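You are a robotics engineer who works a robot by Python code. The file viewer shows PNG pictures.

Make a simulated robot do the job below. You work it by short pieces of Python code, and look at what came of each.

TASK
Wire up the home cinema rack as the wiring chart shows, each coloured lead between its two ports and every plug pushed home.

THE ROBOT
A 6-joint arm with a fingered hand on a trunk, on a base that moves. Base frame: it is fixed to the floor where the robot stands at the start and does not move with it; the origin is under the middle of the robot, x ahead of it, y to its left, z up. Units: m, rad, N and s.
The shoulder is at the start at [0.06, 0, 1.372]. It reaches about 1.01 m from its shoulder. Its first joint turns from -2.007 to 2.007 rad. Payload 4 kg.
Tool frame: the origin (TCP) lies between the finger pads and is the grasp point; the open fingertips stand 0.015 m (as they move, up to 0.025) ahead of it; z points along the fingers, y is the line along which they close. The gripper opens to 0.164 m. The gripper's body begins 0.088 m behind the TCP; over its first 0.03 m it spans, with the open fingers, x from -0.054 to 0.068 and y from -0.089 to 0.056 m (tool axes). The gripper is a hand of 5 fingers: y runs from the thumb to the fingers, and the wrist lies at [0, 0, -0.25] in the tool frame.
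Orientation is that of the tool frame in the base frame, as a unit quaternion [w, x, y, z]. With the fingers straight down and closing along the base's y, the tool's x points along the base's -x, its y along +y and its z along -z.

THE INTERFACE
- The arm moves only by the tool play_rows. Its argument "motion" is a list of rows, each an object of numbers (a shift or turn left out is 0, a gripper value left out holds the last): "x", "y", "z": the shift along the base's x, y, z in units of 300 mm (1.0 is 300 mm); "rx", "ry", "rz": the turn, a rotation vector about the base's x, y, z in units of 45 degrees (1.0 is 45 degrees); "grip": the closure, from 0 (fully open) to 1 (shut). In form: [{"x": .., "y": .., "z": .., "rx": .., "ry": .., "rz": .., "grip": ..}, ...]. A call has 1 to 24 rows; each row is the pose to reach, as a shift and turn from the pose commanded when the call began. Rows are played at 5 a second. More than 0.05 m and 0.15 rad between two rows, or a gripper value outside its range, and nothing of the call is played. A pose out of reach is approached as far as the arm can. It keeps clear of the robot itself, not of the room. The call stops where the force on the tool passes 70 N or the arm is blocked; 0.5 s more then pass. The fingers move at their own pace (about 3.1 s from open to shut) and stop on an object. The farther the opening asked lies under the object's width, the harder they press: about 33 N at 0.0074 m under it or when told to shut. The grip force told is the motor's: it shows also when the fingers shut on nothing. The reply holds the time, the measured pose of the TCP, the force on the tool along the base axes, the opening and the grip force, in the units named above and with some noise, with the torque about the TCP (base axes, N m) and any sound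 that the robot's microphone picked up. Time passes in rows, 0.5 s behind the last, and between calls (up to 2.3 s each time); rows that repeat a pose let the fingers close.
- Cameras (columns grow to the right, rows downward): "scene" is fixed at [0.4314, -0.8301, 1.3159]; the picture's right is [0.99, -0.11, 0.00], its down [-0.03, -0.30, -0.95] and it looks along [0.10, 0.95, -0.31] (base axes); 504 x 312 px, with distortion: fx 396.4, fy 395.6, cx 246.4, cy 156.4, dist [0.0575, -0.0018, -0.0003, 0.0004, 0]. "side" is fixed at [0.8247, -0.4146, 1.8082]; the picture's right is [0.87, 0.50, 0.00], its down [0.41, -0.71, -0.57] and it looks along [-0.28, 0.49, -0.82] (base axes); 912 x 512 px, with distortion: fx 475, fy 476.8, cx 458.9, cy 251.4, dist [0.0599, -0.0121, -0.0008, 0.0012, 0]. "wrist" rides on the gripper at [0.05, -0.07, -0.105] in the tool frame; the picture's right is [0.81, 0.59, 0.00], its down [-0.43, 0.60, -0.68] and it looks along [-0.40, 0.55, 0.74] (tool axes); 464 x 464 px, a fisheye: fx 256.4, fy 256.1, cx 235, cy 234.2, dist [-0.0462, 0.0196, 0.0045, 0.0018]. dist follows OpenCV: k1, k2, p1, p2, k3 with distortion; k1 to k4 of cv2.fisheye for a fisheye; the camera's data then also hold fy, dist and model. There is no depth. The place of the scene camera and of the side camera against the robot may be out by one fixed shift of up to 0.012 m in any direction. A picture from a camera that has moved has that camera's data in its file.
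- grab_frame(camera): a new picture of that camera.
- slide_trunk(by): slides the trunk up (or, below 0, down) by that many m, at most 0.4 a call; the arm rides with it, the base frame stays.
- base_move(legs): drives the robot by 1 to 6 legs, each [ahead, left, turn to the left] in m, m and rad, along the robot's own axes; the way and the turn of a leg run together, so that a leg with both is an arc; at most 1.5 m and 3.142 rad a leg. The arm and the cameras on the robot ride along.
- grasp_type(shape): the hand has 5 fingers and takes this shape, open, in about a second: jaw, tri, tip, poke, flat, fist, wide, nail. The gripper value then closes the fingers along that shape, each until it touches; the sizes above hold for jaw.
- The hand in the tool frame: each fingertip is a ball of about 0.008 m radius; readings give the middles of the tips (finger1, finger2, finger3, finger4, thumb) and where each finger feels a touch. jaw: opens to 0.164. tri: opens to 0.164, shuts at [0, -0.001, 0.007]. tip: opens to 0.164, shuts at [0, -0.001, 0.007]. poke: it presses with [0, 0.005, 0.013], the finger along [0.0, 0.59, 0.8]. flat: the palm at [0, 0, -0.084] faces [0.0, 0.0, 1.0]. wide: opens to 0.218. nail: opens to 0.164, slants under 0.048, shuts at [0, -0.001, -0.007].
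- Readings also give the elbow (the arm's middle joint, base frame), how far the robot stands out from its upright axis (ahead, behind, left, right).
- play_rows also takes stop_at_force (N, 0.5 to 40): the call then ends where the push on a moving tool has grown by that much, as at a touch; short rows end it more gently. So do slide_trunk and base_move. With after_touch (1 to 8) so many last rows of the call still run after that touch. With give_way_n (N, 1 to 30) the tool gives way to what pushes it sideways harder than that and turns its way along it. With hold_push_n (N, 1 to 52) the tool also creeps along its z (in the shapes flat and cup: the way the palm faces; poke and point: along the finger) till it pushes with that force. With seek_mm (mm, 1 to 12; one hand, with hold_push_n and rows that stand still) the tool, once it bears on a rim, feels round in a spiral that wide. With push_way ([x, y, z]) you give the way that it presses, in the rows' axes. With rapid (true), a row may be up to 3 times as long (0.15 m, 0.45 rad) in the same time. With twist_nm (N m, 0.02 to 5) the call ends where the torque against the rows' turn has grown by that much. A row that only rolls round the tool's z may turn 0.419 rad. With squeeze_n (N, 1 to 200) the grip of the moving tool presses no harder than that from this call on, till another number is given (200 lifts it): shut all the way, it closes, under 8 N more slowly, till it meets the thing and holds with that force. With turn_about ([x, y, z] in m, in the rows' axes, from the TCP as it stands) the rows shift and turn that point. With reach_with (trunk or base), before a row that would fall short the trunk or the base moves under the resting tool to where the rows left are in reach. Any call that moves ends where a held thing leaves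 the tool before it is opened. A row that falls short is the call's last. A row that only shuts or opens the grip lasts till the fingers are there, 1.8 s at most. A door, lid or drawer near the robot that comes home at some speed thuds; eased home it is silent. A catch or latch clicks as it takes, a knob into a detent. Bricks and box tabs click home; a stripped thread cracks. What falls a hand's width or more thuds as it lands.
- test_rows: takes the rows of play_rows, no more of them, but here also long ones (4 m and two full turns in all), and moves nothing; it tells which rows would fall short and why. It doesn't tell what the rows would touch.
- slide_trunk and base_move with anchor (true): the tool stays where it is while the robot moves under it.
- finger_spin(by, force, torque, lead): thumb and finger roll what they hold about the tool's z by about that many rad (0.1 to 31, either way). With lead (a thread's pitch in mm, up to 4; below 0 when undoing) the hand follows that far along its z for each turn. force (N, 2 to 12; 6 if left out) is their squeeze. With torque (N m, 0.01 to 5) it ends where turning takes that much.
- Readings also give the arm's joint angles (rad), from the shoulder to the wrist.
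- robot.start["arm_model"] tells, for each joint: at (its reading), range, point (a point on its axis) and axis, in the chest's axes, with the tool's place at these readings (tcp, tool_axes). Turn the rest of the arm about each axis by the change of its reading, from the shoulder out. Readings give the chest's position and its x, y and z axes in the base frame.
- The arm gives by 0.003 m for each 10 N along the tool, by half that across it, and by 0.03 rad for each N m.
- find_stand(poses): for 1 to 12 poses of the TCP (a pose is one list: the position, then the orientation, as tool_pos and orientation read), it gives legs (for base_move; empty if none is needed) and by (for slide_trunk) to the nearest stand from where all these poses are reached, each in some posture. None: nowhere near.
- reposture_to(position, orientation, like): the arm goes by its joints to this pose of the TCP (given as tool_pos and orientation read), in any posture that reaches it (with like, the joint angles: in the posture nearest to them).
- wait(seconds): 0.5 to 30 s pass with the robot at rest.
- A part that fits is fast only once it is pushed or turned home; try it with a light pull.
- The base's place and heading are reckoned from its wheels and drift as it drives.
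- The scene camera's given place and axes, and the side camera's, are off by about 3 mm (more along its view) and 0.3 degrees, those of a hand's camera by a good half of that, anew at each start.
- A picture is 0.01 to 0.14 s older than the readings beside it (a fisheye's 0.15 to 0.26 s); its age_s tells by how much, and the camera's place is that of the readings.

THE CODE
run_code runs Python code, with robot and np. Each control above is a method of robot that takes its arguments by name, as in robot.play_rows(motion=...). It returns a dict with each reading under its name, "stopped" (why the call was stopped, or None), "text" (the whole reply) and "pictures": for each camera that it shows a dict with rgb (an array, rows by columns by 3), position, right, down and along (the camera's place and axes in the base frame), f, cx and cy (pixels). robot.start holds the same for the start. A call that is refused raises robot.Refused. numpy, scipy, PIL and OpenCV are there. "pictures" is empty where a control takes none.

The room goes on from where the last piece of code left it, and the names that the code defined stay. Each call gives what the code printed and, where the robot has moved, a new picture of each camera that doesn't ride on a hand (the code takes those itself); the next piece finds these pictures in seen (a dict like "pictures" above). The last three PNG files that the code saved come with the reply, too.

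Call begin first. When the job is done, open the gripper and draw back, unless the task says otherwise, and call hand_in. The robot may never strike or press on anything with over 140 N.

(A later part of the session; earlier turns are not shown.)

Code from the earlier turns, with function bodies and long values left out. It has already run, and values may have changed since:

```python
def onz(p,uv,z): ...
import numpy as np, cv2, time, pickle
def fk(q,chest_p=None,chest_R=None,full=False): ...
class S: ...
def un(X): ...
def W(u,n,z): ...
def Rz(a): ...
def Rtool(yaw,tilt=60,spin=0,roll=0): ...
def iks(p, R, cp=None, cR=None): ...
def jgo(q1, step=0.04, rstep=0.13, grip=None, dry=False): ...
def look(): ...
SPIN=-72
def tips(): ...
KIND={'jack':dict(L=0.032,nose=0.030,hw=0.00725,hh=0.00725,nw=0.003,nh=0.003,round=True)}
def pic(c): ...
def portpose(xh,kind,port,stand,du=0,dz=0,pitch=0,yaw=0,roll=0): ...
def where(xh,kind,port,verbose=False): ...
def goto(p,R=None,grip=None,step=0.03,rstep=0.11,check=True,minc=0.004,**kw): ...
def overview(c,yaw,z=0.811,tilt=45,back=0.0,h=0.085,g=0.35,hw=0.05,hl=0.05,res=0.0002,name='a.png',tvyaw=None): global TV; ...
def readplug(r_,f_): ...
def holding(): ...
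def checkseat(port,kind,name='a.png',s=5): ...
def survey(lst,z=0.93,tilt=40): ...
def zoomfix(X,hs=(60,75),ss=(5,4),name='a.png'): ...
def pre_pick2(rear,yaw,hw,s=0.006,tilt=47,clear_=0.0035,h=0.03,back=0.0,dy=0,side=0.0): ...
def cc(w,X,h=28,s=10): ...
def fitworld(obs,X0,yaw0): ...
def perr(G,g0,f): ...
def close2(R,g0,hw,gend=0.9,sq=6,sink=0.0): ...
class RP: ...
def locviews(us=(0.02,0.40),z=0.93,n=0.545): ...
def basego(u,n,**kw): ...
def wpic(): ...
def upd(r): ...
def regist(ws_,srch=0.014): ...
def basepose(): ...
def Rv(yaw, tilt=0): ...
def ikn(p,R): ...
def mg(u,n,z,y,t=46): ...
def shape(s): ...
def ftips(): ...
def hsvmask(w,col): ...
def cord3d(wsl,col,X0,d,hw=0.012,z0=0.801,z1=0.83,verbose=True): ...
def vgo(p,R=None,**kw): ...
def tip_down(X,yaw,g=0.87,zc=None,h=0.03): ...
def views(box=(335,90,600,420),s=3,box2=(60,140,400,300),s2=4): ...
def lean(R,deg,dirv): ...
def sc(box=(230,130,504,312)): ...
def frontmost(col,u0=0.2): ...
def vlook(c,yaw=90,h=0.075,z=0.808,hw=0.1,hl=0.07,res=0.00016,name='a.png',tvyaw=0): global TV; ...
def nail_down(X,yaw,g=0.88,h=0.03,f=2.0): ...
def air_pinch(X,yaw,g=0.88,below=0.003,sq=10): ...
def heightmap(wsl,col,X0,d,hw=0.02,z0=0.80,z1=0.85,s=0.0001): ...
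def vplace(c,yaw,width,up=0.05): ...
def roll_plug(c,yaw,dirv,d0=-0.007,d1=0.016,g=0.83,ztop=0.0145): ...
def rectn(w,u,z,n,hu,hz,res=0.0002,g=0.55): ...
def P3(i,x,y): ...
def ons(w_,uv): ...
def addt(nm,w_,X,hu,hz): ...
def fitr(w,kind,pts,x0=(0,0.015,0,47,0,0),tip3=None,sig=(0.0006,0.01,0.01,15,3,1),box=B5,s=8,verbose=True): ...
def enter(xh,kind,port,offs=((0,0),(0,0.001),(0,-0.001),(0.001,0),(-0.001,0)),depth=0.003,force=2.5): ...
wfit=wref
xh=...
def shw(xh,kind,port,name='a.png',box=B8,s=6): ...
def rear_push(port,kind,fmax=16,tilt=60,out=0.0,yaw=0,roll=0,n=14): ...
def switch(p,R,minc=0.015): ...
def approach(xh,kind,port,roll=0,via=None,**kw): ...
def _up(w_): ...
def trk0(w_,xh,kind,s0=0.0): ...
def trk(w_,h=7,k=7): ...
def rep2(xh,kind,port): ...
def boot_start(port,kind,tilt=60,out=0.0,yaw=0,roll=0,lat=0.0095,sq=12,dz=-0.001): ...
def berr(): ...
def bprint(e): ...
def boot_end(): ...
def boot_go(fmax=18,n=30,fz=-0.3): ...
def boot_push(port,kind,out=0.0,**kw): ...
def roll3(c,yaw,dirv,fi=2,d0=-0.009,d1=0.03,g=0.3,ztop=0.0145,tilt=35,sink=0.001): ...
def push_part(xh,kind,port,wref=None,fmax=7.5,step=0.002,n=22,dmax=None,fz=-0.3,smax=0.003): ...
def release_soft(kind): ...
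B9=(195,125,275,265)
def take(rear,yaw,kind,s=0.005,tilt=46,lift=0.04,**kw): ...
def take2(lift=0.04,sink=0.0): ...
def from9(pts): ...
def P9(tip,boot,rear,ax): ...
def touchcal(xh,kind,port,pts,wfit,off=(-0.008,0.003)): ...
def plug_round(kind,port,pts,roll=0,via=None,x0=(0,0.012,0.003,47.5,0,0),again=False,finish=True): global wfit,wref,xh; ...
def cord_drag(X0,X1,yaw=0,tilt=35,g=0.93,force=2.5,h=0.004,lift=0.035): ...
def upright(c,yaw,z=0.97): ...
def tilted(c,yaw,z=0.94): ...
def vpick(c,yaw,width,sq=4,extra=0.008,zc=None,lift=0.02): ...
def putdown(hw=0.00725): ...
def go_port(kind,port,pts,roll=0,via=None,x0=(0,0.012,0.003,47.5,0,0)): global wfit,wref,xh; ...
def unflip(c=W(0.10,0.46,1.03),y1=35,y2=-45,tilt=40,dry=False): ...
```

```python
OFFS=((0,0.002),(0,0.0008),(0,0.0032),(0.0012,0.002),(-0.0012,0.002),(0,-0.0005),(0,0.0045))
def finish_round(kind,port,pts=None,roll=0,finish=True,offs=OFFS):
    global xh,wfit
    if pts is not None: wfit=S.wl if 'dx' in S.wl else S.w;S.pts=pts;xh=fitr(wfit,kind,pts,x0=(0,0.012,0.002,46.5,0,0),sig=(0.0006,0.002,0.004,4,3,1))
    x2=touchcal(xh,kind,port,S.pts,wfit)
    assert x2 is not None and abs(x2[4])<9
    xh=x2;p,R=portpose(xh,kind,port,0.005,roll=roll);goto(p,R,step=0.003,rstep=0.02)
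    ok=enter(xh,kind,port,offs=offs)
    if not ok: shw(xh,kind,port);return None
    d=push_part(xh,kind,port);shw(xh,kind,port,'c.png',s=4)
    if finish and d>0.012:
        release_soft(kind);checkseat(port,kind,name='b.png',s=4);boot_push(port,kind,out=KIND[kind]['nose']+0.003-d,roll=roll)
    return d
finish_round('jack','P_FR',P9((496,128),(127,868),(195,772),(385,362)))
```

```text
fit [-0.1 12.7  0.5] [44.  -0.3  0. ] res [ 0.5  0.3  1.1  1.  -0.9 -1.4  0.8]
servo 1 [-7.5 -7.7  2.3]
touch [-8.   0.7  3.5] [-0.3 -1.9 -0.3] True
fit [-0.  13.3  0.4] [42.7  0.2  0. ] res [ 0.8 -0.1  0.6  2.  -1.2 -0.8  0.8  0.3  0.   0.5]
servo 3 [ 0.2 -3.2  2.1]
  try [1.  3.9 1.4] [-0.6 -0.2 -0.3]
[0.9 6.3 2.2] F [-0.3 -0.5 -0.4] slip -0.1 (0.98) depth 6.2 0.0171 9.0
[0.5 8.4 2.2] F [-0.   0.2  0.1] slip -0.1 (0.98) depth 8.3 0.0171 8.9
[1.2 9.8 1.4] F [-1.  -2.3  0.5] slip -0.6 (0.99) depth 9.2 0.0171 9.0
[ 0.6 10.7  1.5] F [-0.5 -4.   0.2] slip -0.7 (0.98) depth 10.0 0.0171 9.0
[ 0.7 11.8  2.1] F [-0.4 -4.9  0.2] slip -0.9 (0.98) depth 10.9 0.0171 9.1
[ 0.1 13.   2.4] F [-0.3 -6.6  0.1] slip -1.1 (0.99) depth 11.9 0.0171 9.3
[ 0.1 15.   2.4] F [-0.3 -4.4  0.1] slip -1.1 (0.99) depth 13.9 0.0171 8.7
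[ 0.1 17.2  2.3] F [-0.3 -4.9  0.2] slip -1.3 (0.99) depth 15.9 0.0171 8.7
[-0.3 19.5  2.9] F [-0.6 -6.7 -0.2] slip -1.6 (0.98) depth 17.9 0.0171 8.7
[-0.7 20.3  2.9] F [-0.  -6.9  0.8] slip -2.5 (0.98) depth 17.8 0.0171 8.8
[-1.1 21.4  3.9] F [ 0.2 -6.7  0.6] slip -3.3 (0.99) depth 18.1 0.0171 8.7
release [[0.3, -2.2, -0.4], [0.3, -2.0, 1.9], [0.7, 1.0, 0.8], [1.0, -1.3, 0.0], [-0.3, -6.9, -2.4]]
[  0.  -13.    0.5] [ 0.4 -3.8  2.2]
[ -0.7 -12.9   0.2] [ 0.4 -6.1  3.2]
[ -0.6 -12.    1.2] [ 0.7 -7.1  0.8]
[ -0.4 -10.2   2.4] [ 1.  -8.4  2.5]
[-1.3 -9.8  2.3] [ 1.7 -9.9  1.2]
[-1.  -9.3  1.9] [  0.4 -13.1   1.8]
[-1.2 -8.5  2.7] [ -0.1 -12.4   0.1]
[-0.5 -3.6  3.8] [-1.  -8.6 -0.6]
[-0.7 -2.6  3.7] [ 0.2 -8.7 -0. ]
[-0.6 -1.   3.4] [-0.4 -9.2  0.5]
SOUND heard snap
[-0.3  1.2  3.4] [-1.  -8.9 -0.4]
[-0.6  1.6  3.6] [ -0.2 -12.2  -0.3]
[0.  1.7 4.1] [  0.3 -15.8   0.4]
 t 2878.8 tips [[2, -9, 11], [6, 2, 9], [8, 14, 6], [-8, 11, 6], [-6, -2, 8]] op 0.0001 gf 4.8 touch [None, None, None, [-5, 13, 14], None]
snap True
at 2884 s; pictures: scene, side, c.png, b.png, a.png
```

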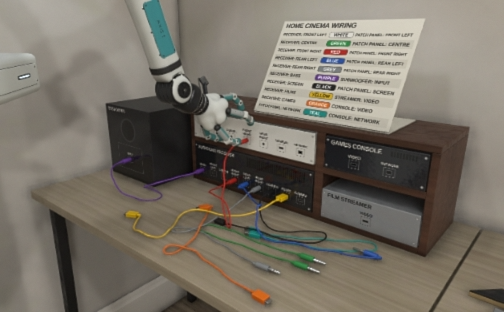

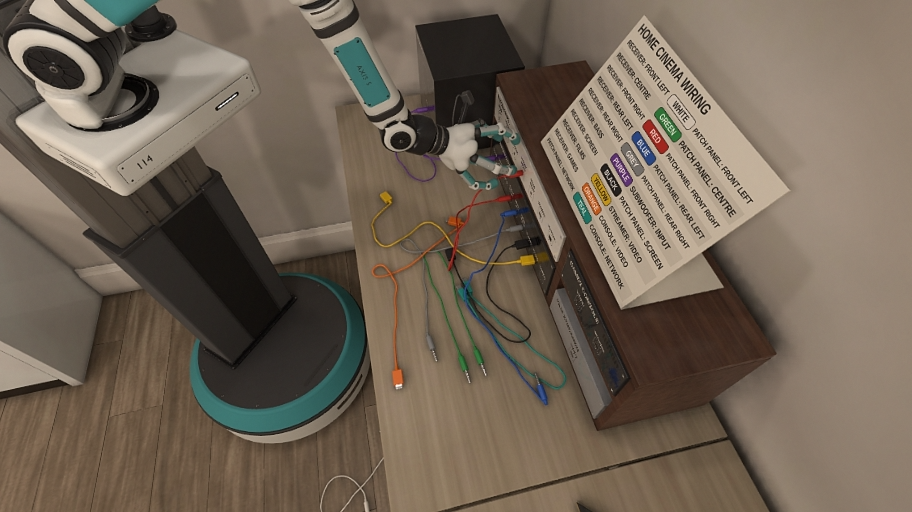

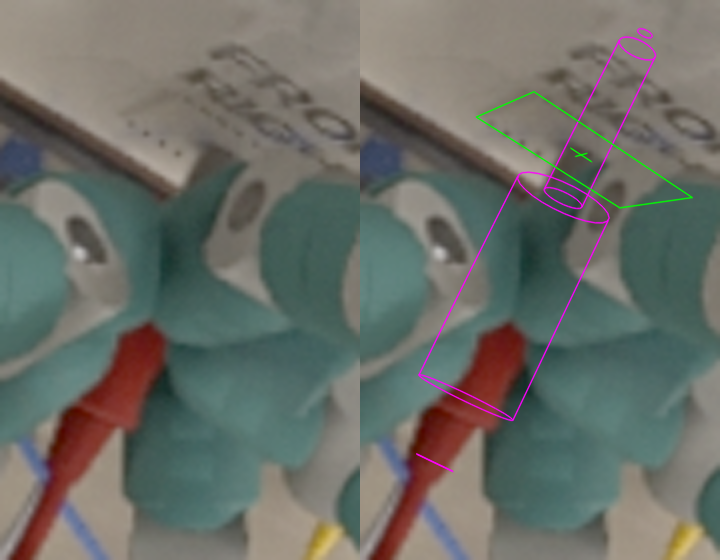

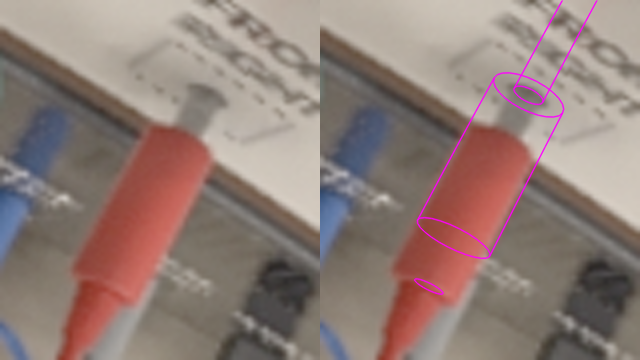

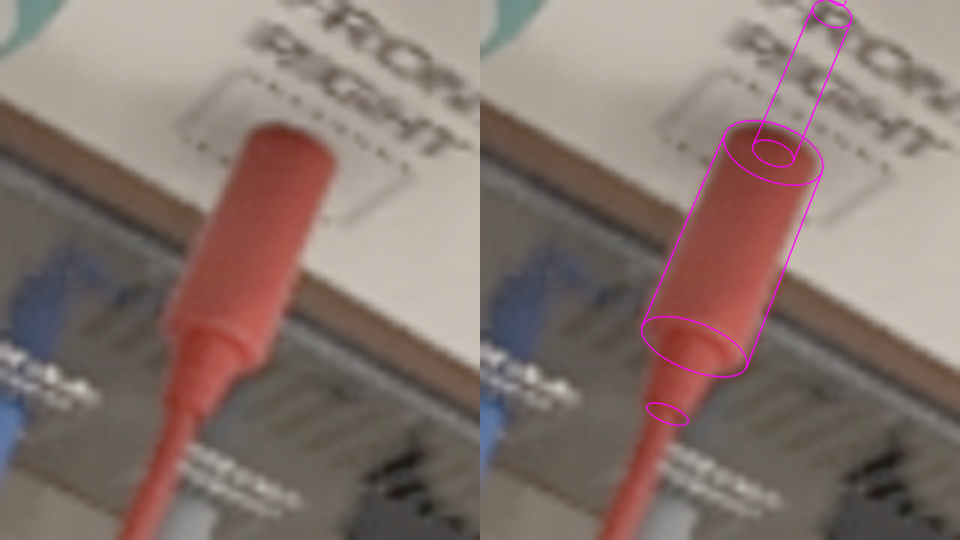

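```python
goto(W(0.15,0.47,1.03),Rtool(0,50,SPIN),minc=0.005);goto(W(0.38,0.40,0.96),Rtool(-70,46,SPIN),minc=0.01)
w=overview(W(0.485,0.42,0),-78,z=0.808,hw=0.08,hl=0.08);views()
```

```text
at 2892 s; pictures: scene, side, a.png, b.png, c.png
```

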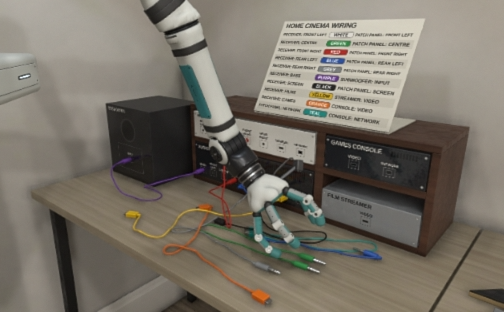

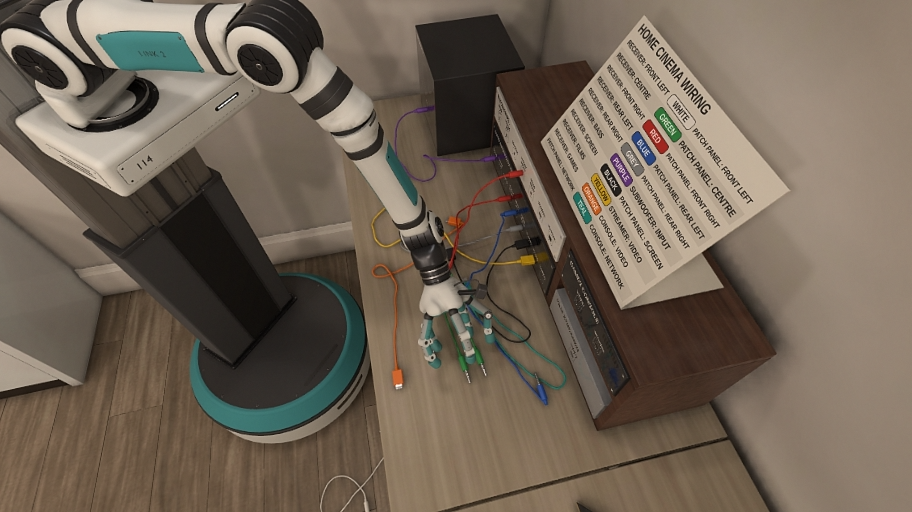

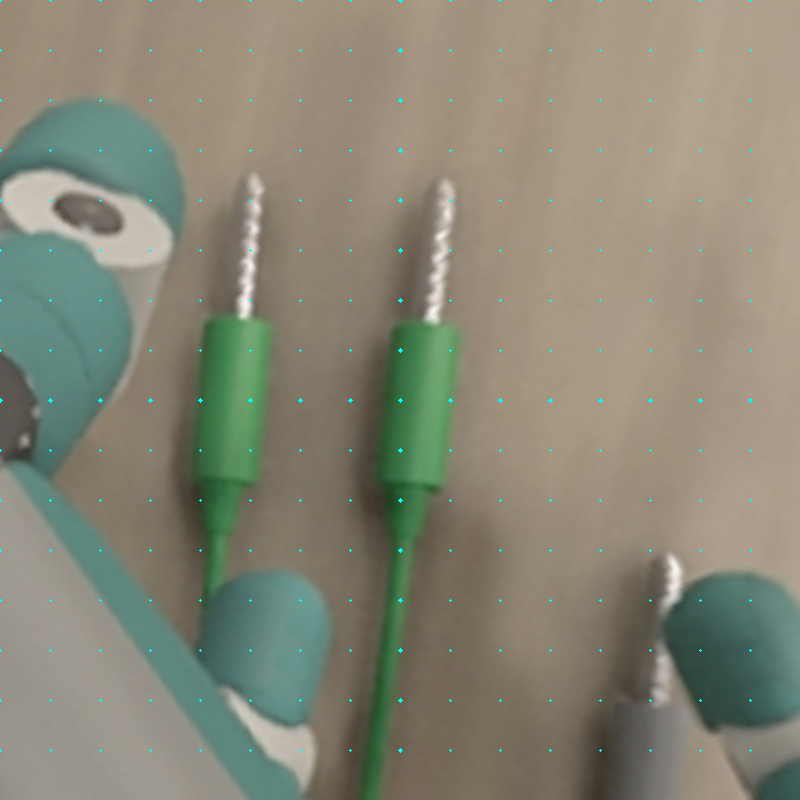

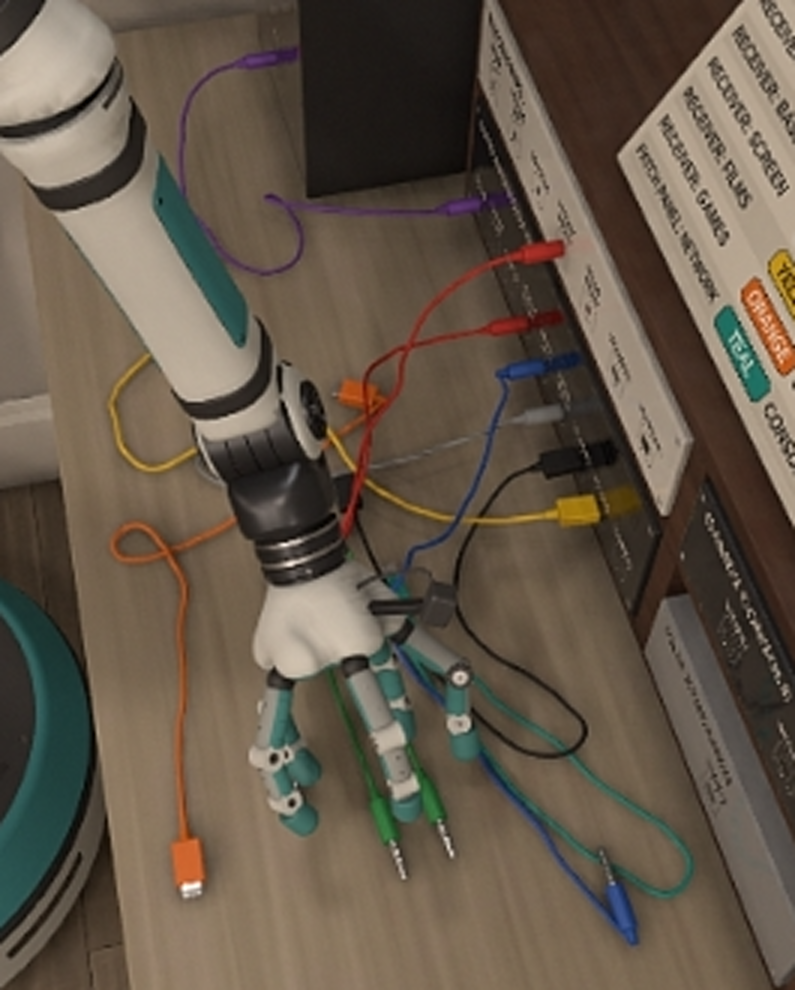

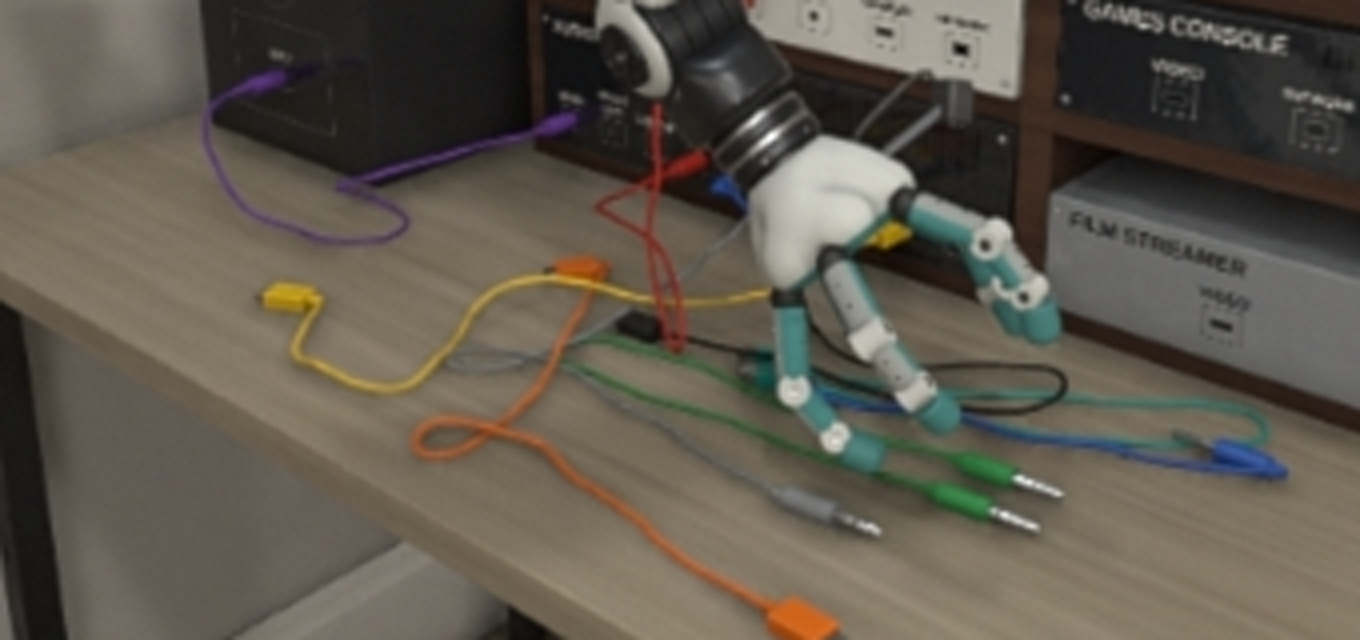

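```python
rear,yaw=readplug((410,487),(426,323))
take(rear,yaw,'jack',s=0.006)
```

```text
rear [0.4684 0.4144 0.808 ] yaw -83.6 len 33.0
clr 0.1527 margin 0.75
touch err [-0.9 -0.7 -0.3] True
 t 2905.2 tips [[0, -22, 6], [21, -7, 7], [15, 18, 7], [-13, 18, 7], [-22, -8, 6]] op 0.0287 gf 0.0 touch [None, None, [11, 23, 10], [-11, 24, 10], None]
[ 0.2 -0.4  0.6]
 t 2912.0 tips [[0, -11, 3], [11, -4, 3], [13, 10, 5], [-13, 10, 5], [-12, -4, 4]] op 0.0205 gf 6.0 touch [None, None, [7, 10, 5], [-8, 11, 6], None]
[ 0.1  0.6 -0. ]
 t 2921.0 tips [[-1, -9, 2], [9, -3, 2], [12, 9, 5], [-12, 9, 5], [-10, -4, 3]] op 0.0198 gf 8.3 touch [None, None, [8, 7, 5], [-8, 8, 5], None]
at 2921 s; pictures: scene, side, a.png
```

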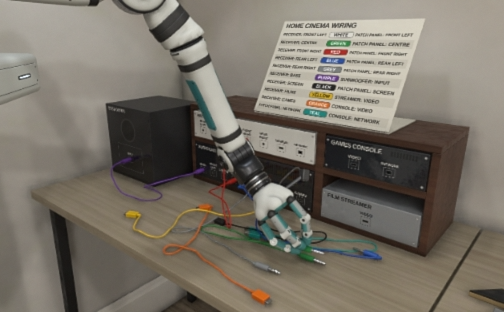

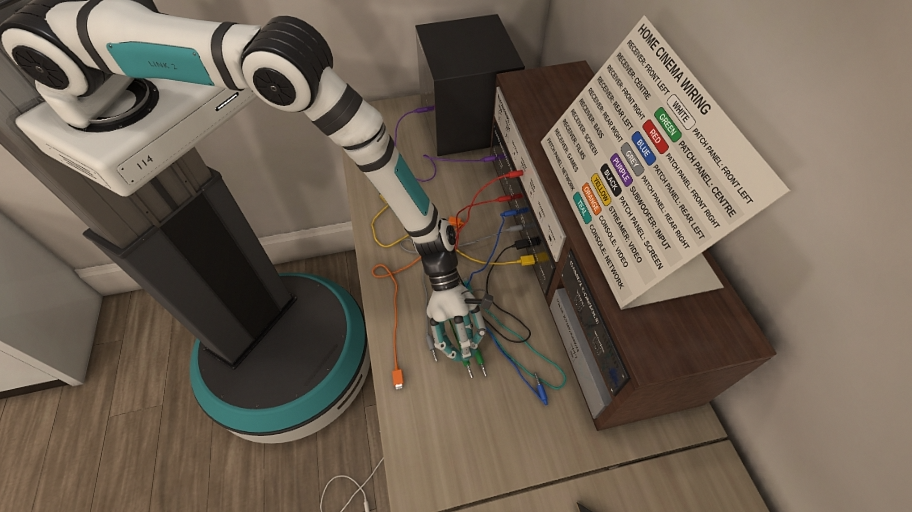

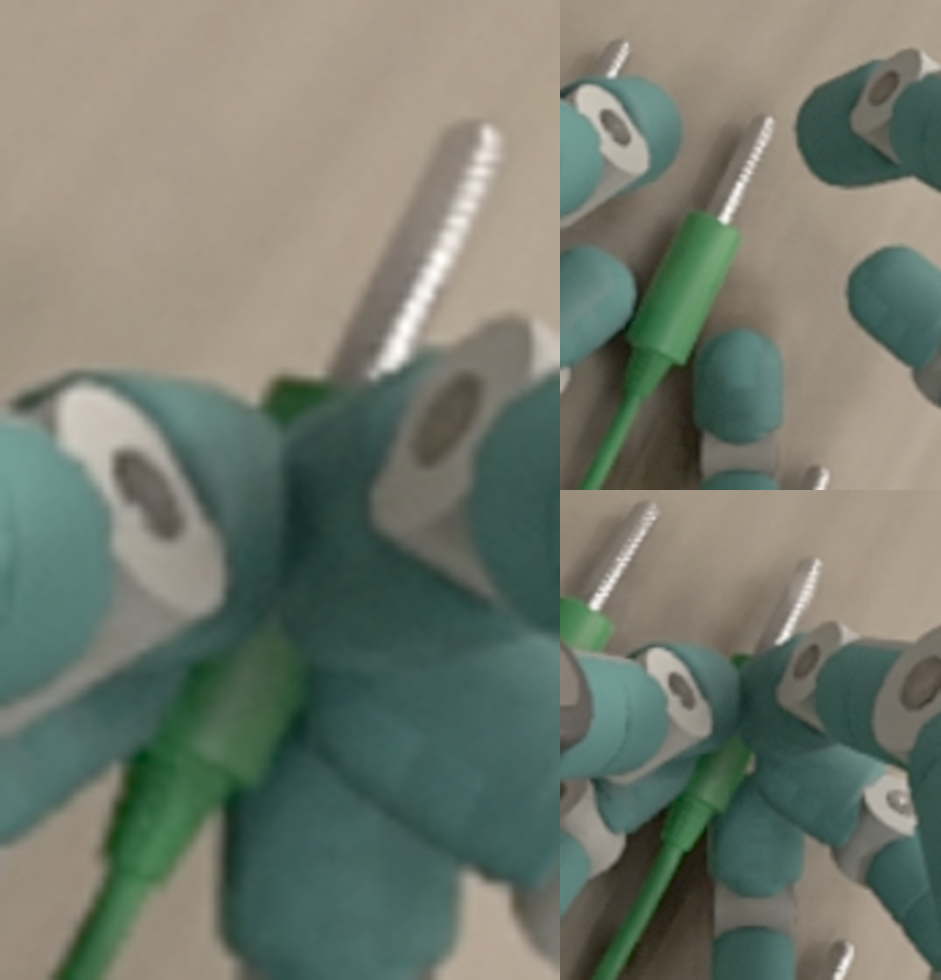

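```python
pts=P9((480,122),(130,870),(198,768),(366,365))
wfit=S.w;xh=fitr(wfit,'jack',pts,x0=(0,0.012,0.002,46.5,0,0),sig=(0.0006,0.002,0.004,4,3,1));S.pts=pts
for p_,y in [(W(0.48,0.38,0.95),-80),(W(0.46,0.34,1.06),-75)]: goto(p_,Rtool(y,46,SPIN),step=0.015,rstep=0.07)
print(S.q);views()
for p_,y in [(W(0.25,0.33,1.03),-50),(W(0.03,0.36,0.97),-10),(W(0.02,0.46,0.90),0)]: goto(p_,Rtool(y,46,SPIN),step=0.015,rstep=0.07)
approach(xh,'jack','R_C');wref=S.w
print(np.round(where(xh,'jack','R_C',True)*1000,1));tips();shw(xh,'jack','R_C','a.png',box=B9,s=7)
```

```text
fit [-0.2 12.9  0.8] [44.6  1.   0. ] res [-0.1  0.   0.8  0.5 -1.4 -1.2 -0.3]
[-0.255  0.761  0.     2.019  1.168 -0.6    1.417]
loc n=14 d(unz)mm [ 0.7 -1.4 -0.7] sd [0.2 0.2 0.2] rot [ 0.08  0.08 -0.01] med px 0.23
[ 0.2 -8.9  0.7]
 t 2945.1 tips [[-1, -9, 2], [9, -3, 2], [12, 9, 5], [-11, 9, 4], [-10, -4, 3]] op 0.0198 gf 8.8 touch [None, None, [8, 8, 5], [-8, 8, 5], None]
at 2945 s; pictures: scene, side, b.png, c.png, a.png
```

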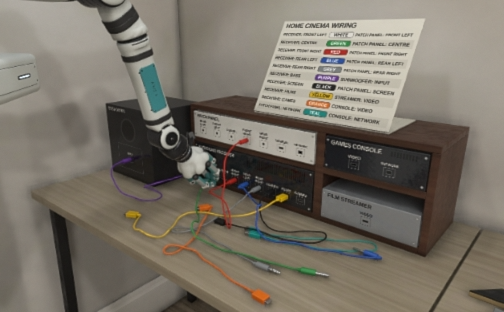

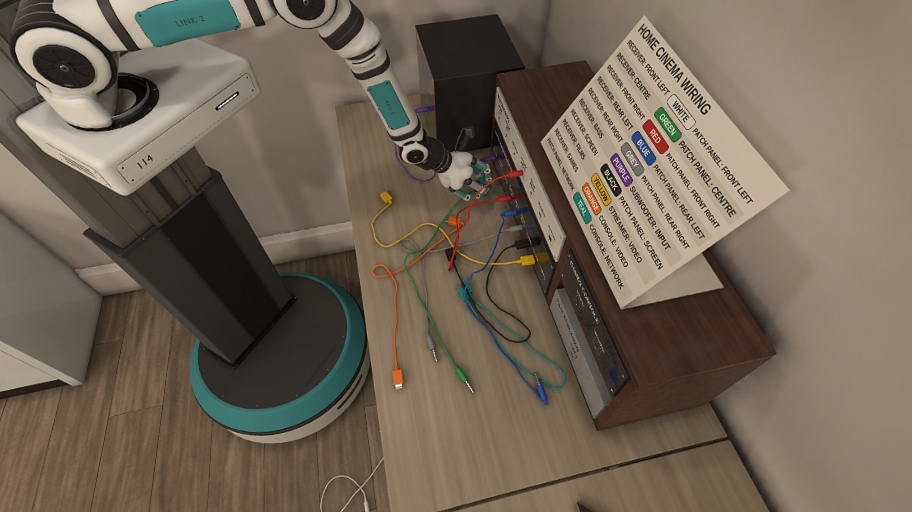

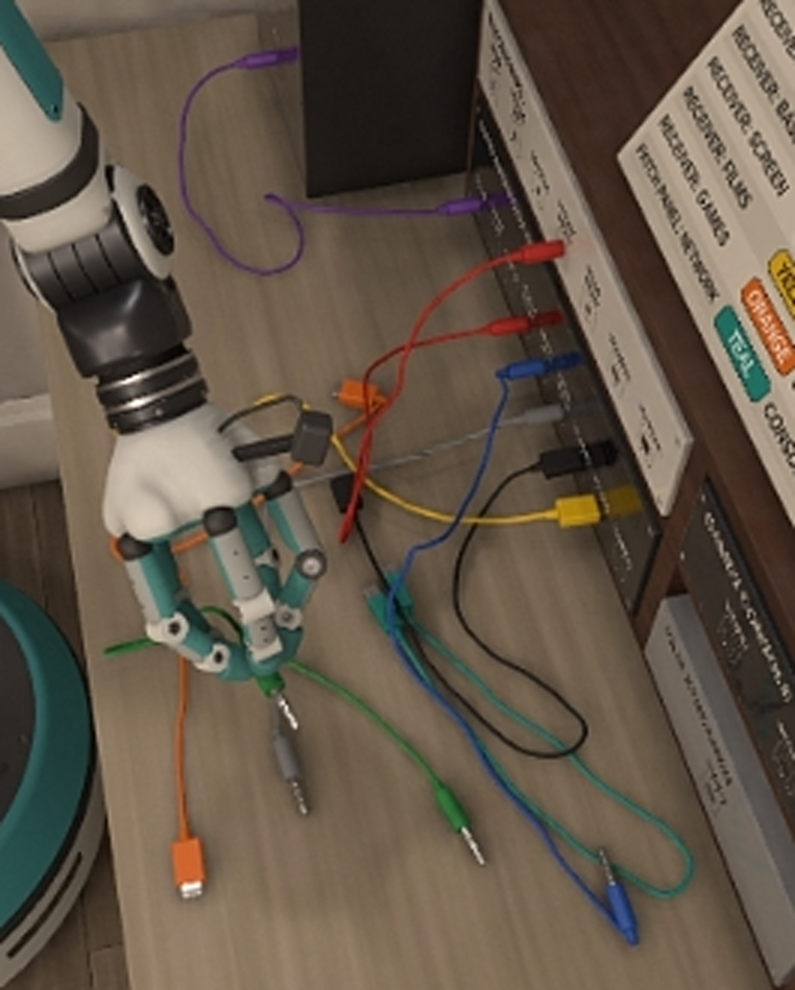

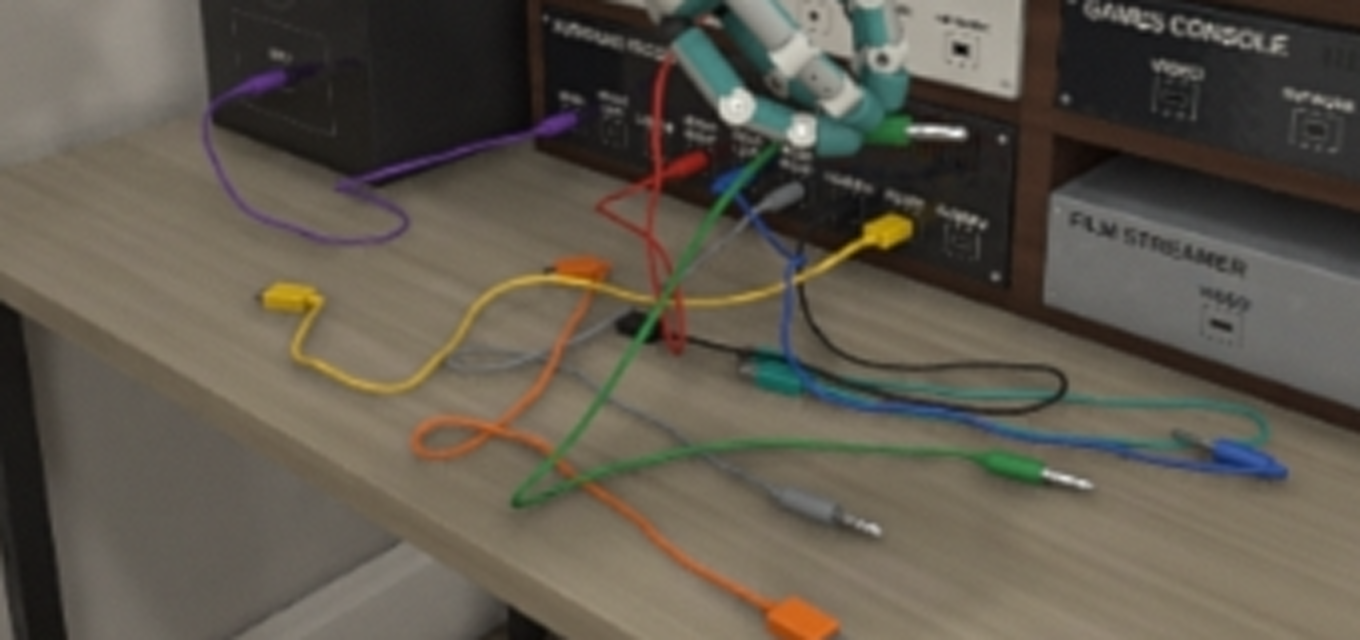

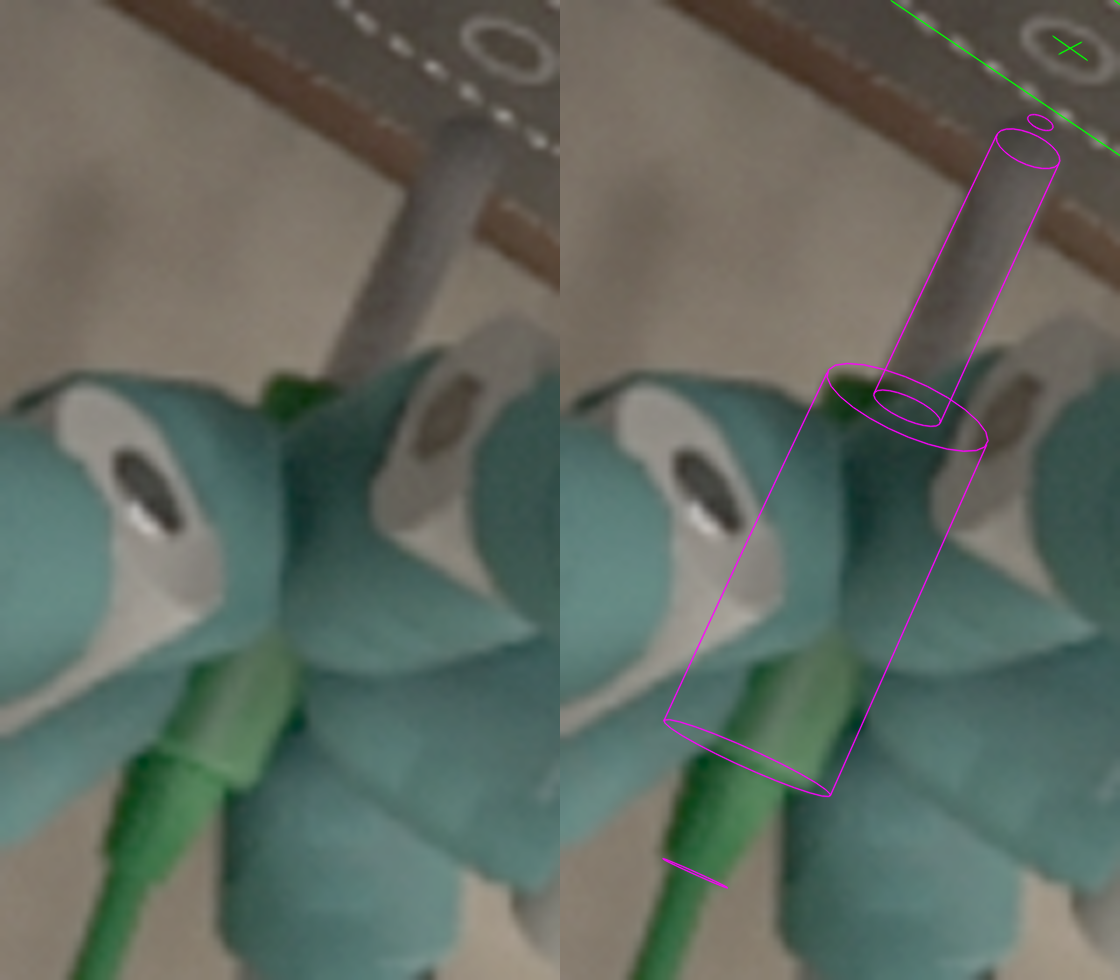

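```python
d=finish_round('jack','R_C')
X=onz(pic('side'),np.array([459.,372.]),0.808);print(un(X))
```

```text
servo 1 [-7.5 -6.2  2.2]
touch [-8.4  0.2  2.4] [ 0.1 -0.9  0. ] True
fit [-0.  13.2  1. ] [44.   1.2  0. ] res [-0.  -0.1  0.6  0.8 -1.5 -1.  -0.3  0.1  0.   0.1]
servo 1 [ 0.4 -1.6  1.7]
  try [0.9 5.  2.6] [-0.   0.3 -0.6]
[0.7 6.4 2.1] F [-0.2 -0.4 -0.6] slip 0.1 (0.99) depth 6.5 0.0198 8.7
[0.7 9.2 1.6] F [ 0.   0.1 -0.1] slip 0.1 (0.99) depth 9.3 0.0198 9.0
[-0.1 10.8  1.2] F [ 0.2 -2.3 -0.3] slip 0.2 (0.98) depth 11.0 0.0198 9.1
[-0.  12.2  1.6] F [ 0.  -3.8 -0. ] slip 0.2 (0.99) depth 12.4 0.0198 9.7
[-0.2 14.2  1.6] F [ 0.4 -3.2  0.1] slip 0.2 (0.99) depth 14.4 0.0198 8.7
[-0.1 15.8  1.9] F [-0.  -3.  -0.5] slip 0.2 (0.99) depth 16.0 0.0198 9.0
[ 0.3 17.9  2.3] F [-1.  -3.8 -0. ] slip 0.2 (0.99) depth 18.1 0.0198 8.4
[ 0.  18.9  1.7] F [-0.3 -5.7  0.2] slip -0.0 (0.99) depth 18.9 0.0198 9.3
[-0.2 19.8  1. ] F [-1.1 -7.5  1.6] slip -0.2 (0.98) depth 19.6 0.0196 9.2
[-0.2 21.3  2.2] F [-0.2 -6.6  0.7] slip -1.4 (0.98) depth 19.9 0.0196 9.0
[-0.1 22.4  3.5] F [-0.3 -5.9  0.3] slip -2.6 (0.98) depth 19.8 0.0195 9.6
[-0.1 23.2  3.5] F [-0.1 -5.7 -0. ] slip -3.5 (0.98) depth 19.7 0.0195 9.0
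release [[-0.8, -4.9, -0.1], [-0.0, -3.6, 3.1], [0.1, 0.8, 1.4], [-0.3, -1.1, -0.5], [-0.3, -5.0, -1.7]]
[ -0.3 -11.9   0.5] [ 1.  -4.2  2.9]
[ -0.6 -11.6   0.7] [ 1.5 -6.4  3.2]
[ -0.7 -11.    1.3] [ 0.8 -9.5  2.7]
[ -0.8 -10.4   1.8] [  0.6 -10.7   1.7]
[-0.4 -9.9  1.8] [ -0.8 -12.5   1.9]
[-0.6 -5.8  2.7] [-0.6 -8.8  0.3]
[-0.8 -3.2  2.8] [ 0.8 -9.3  0.3]
[-0.8 -2.3  3.4] [  0.3 -10.3  -0.2]
SOUND heard snap
[-0.9  0.3  3.1] [ 0.5 -9.9  0. ]
[-1.   0.6  3.3] [  0.8 -12.5  -0.4]
[-0.3  1.   2.4] [ -0.6 -16.4   1.8]
 t 3020.3 tips [[5, -8, 10], [7, 3, 10], [8, 14, 7], [-10, 11, 6], [-4, -1, 8]] op 0.0 gf 4.7 touch [None, None, None, [-7, 11, 13], None]
snap True
[0.5004 0.4039 0.808 ]
at 3026 s; pictures: scene, side, c.png, b.png, a.png
```

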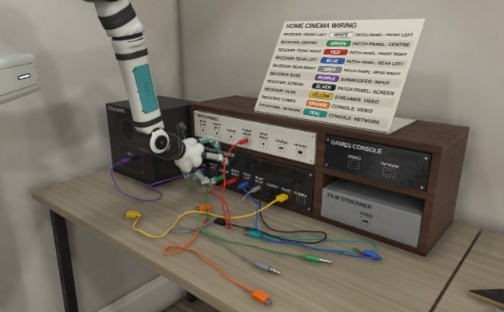

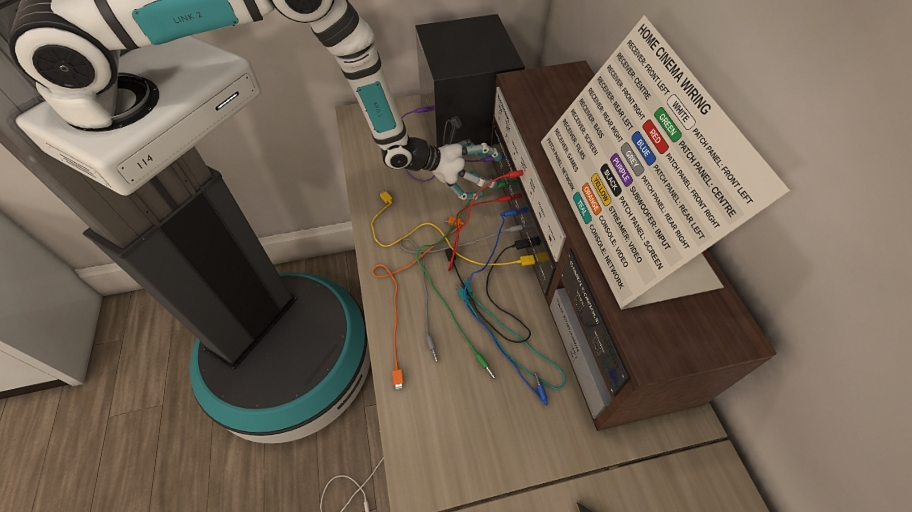

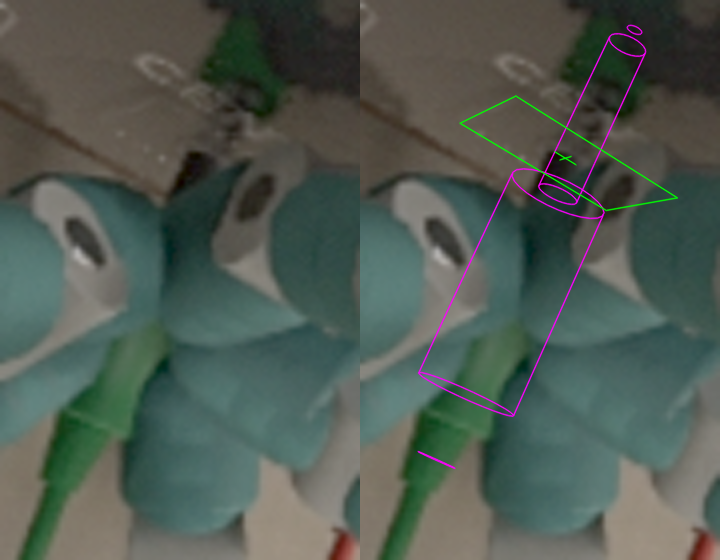

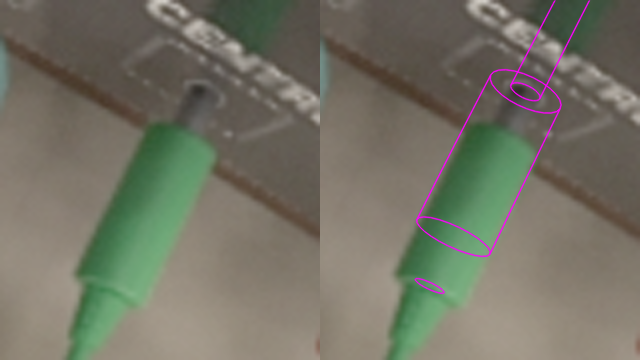

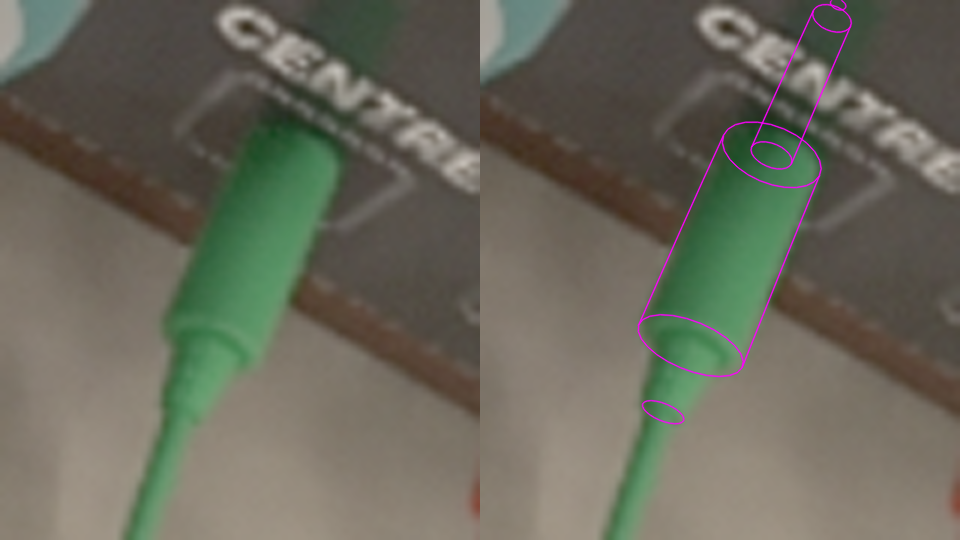

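```python
def sidepos(x,y,z=0.808): return onz(pic('side'),np.array([x,y],float),z)
X=sidepos(481,361);print(un(X))
goto(W(0.02,0.42,0.97),Rtool(0,50,SPIN),minc=0.005);goto(W(0.36,0.38,0.98),Rtool(-55,46,SPIN),minc=0.01)
w=overview(X,-60,z=0.808,hw=0.08,hl=0.08)
```

```text
[0.4873 0.4568 0.808 ]
at 3033 s; pictures: scene, side, a.png
```

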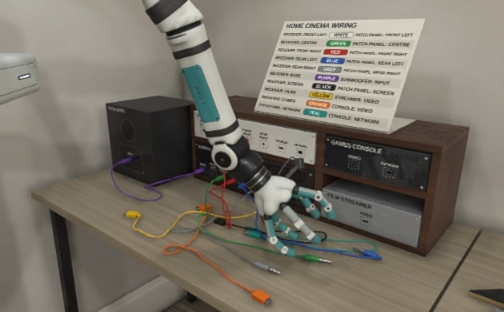

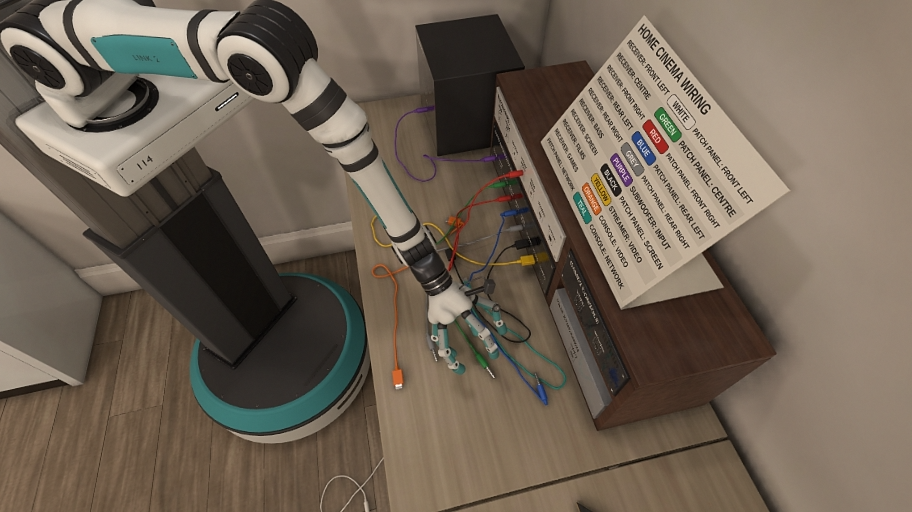

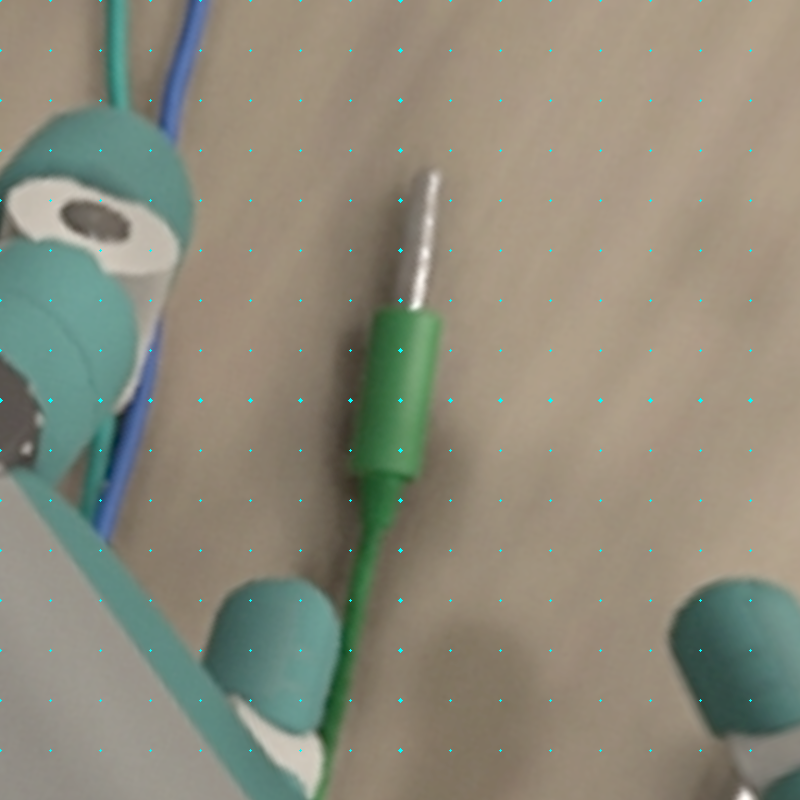

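```python
def gripw():
    ft=np.array(S.r['fingertips']);return np.linalg.norm(ft[2]-ft[3])
def carry(kind,port,via,x0=(0,0.013,0.0008,45,0.5,0),stand=0.011,roll=0,**kw):
    global xh,wref
    xh=np.array(x0,float);assert holding() and gripw()>2*KIND[kind]['hw']+0.008,gripw()
    for u,n,z,y in via: goto(W(u,n,z),Rtool(y,xh[3],SPIN),step=0.015,rstep=0.07)
    p,R=portpose(xh,kind,port,0.04,roll=roll,dz=0.008,**kw);goto(p,R,step=0.015,rstep=0.07)
    p,R=portpose(xh,kind,port,stand,roll=roll,**kw);goto(p,R,step=0.008)
    print(np.round(where(xh,kind,port,True)*1000,1));wref=S.w;tips();shw(xh,kind,port,'b.png',box=B9,s=7)
rear,yaw=readplug((385,474),(406,311))
if take(rear,yaw,'jack',s=0.006):
    carry('jack','P_C',[(0.46,0.42,0.93,-60),(0.25,0.36,1.03,-40),(0.04,0.40,1.05,-5),(0.04,0.5,1.03,0)])
```

```text
rear [0.473 0.452 0.808] yaw -67.3 len 32.9
clr 0.1215 margin 0.88
touch err [ 0.1 -2.2 -0.5] True
 t 3048.1 tips [[0, -22, 6], [21, -7, 6], [15, 19, 7], [-14, 20, 8], [-22, -7, 6]] op 0.03 gf 0.0 touch [None, None, [11, 25, 11], [-11, 25, 10], None]
[0.3 0.1 2.4]
 t 3051.7 tips [[-1, -11, 3], [11, -5, 3], [12, 10, 6], [-12, 11, 5], [-12, -4, 4]] op 0.0199 gf 6.3 touch [None, None, [8, 9, 6], [-7, 9, 6], None]
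[ 0.5  0.1 -0.3]
 t 3061.1 tips [[0, -10, 5], [7, -2, 5], [12, 10, 8], [-10, 9, 7], [-9, -3, 6]] op 0.0084 gf 4.8 touch [None, None, [9, 8, 8], [-7, 8, 7], None]
Traceback (most recent call last):
  File "code258", line 12, in <module>
    carry('jack','P_C',[(0.46,0.42,0.93,-60),(0.25,0.36,1.03,-40),(0.04,0.40,1.05,-5),(0.04,0.5,1.03,0)])
    ~~~~~^^^^^^^^^^^^^^^^^^^^^^^^^^^^^^^^^^^^^^^^^^^^^^^^^^^^^^^^^^^^^^^^^^^^^^^^^^^^^^^^^^^^^^^^^^^^^^^^
  File "code258", line 5, in carry
    xh=np.array(x0,float);assert holding() and gripw()>2*KIND[kind]['hw']+0.008,gripw()
                                 ^^^^^^^^^^^^^^^^^^^^^^^^^^^^^^^^^^^^^^^^^^^^^^
AssertionError: 0.022110178651471815
at 3061 s; pictures: scene, side, a.png
```

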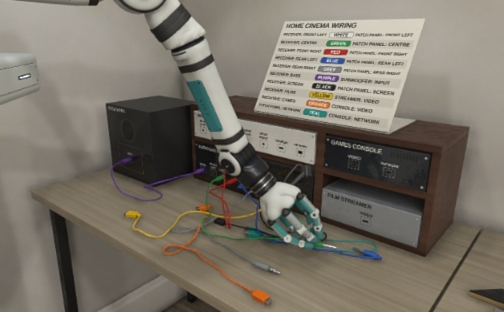

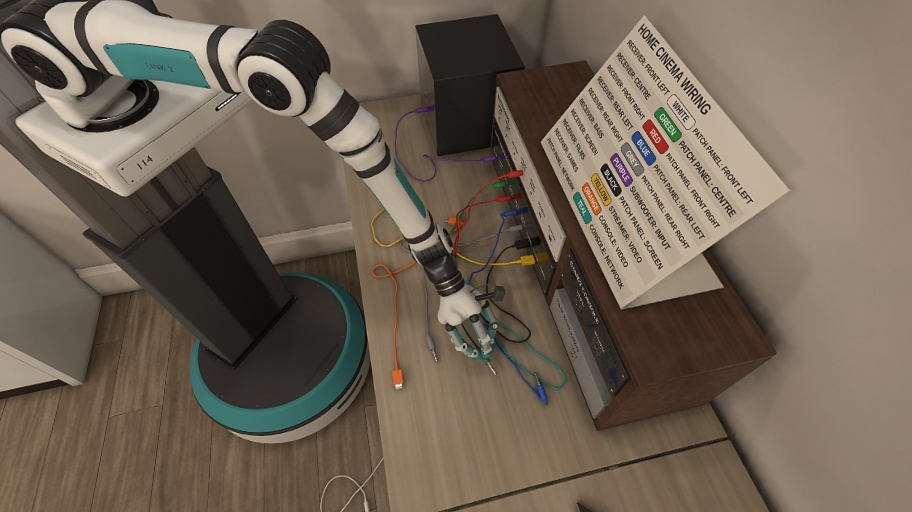

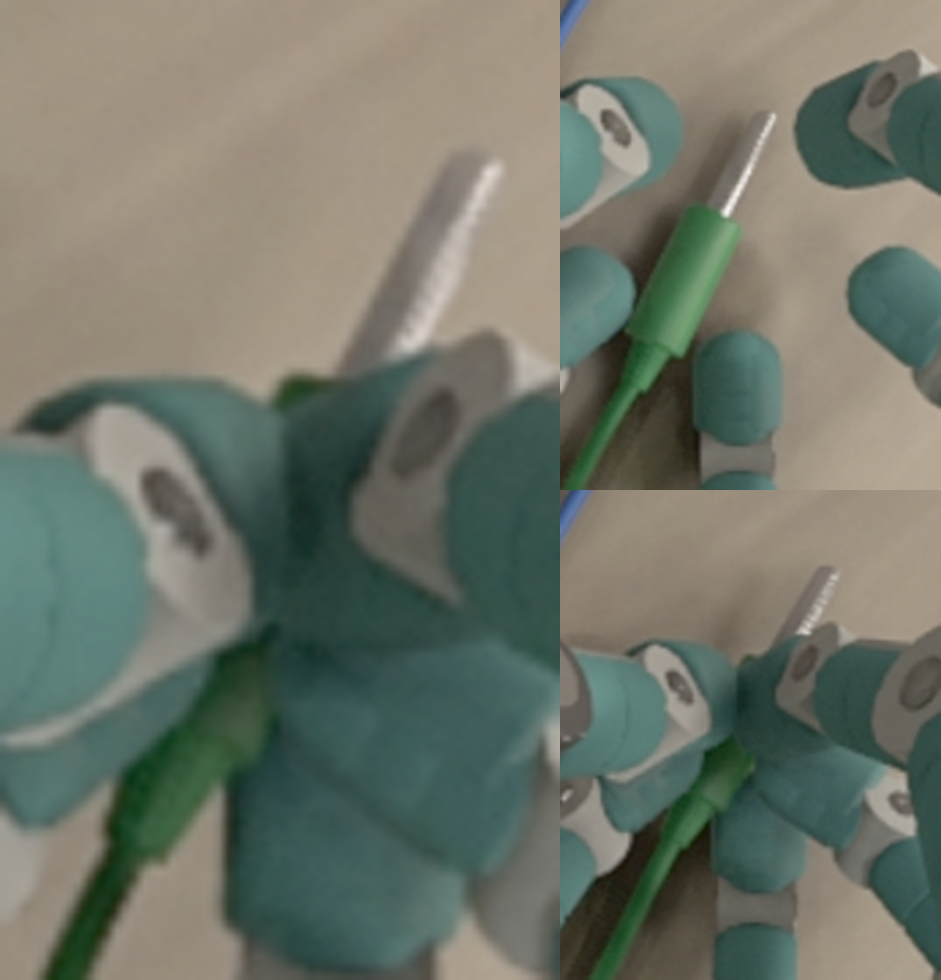

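```python
putdown();w=overview(X,-65,z=0.808,hw=0.08,hl=0.08)
```

```text
at 3075 s; pictures: scene, side, a.png
```

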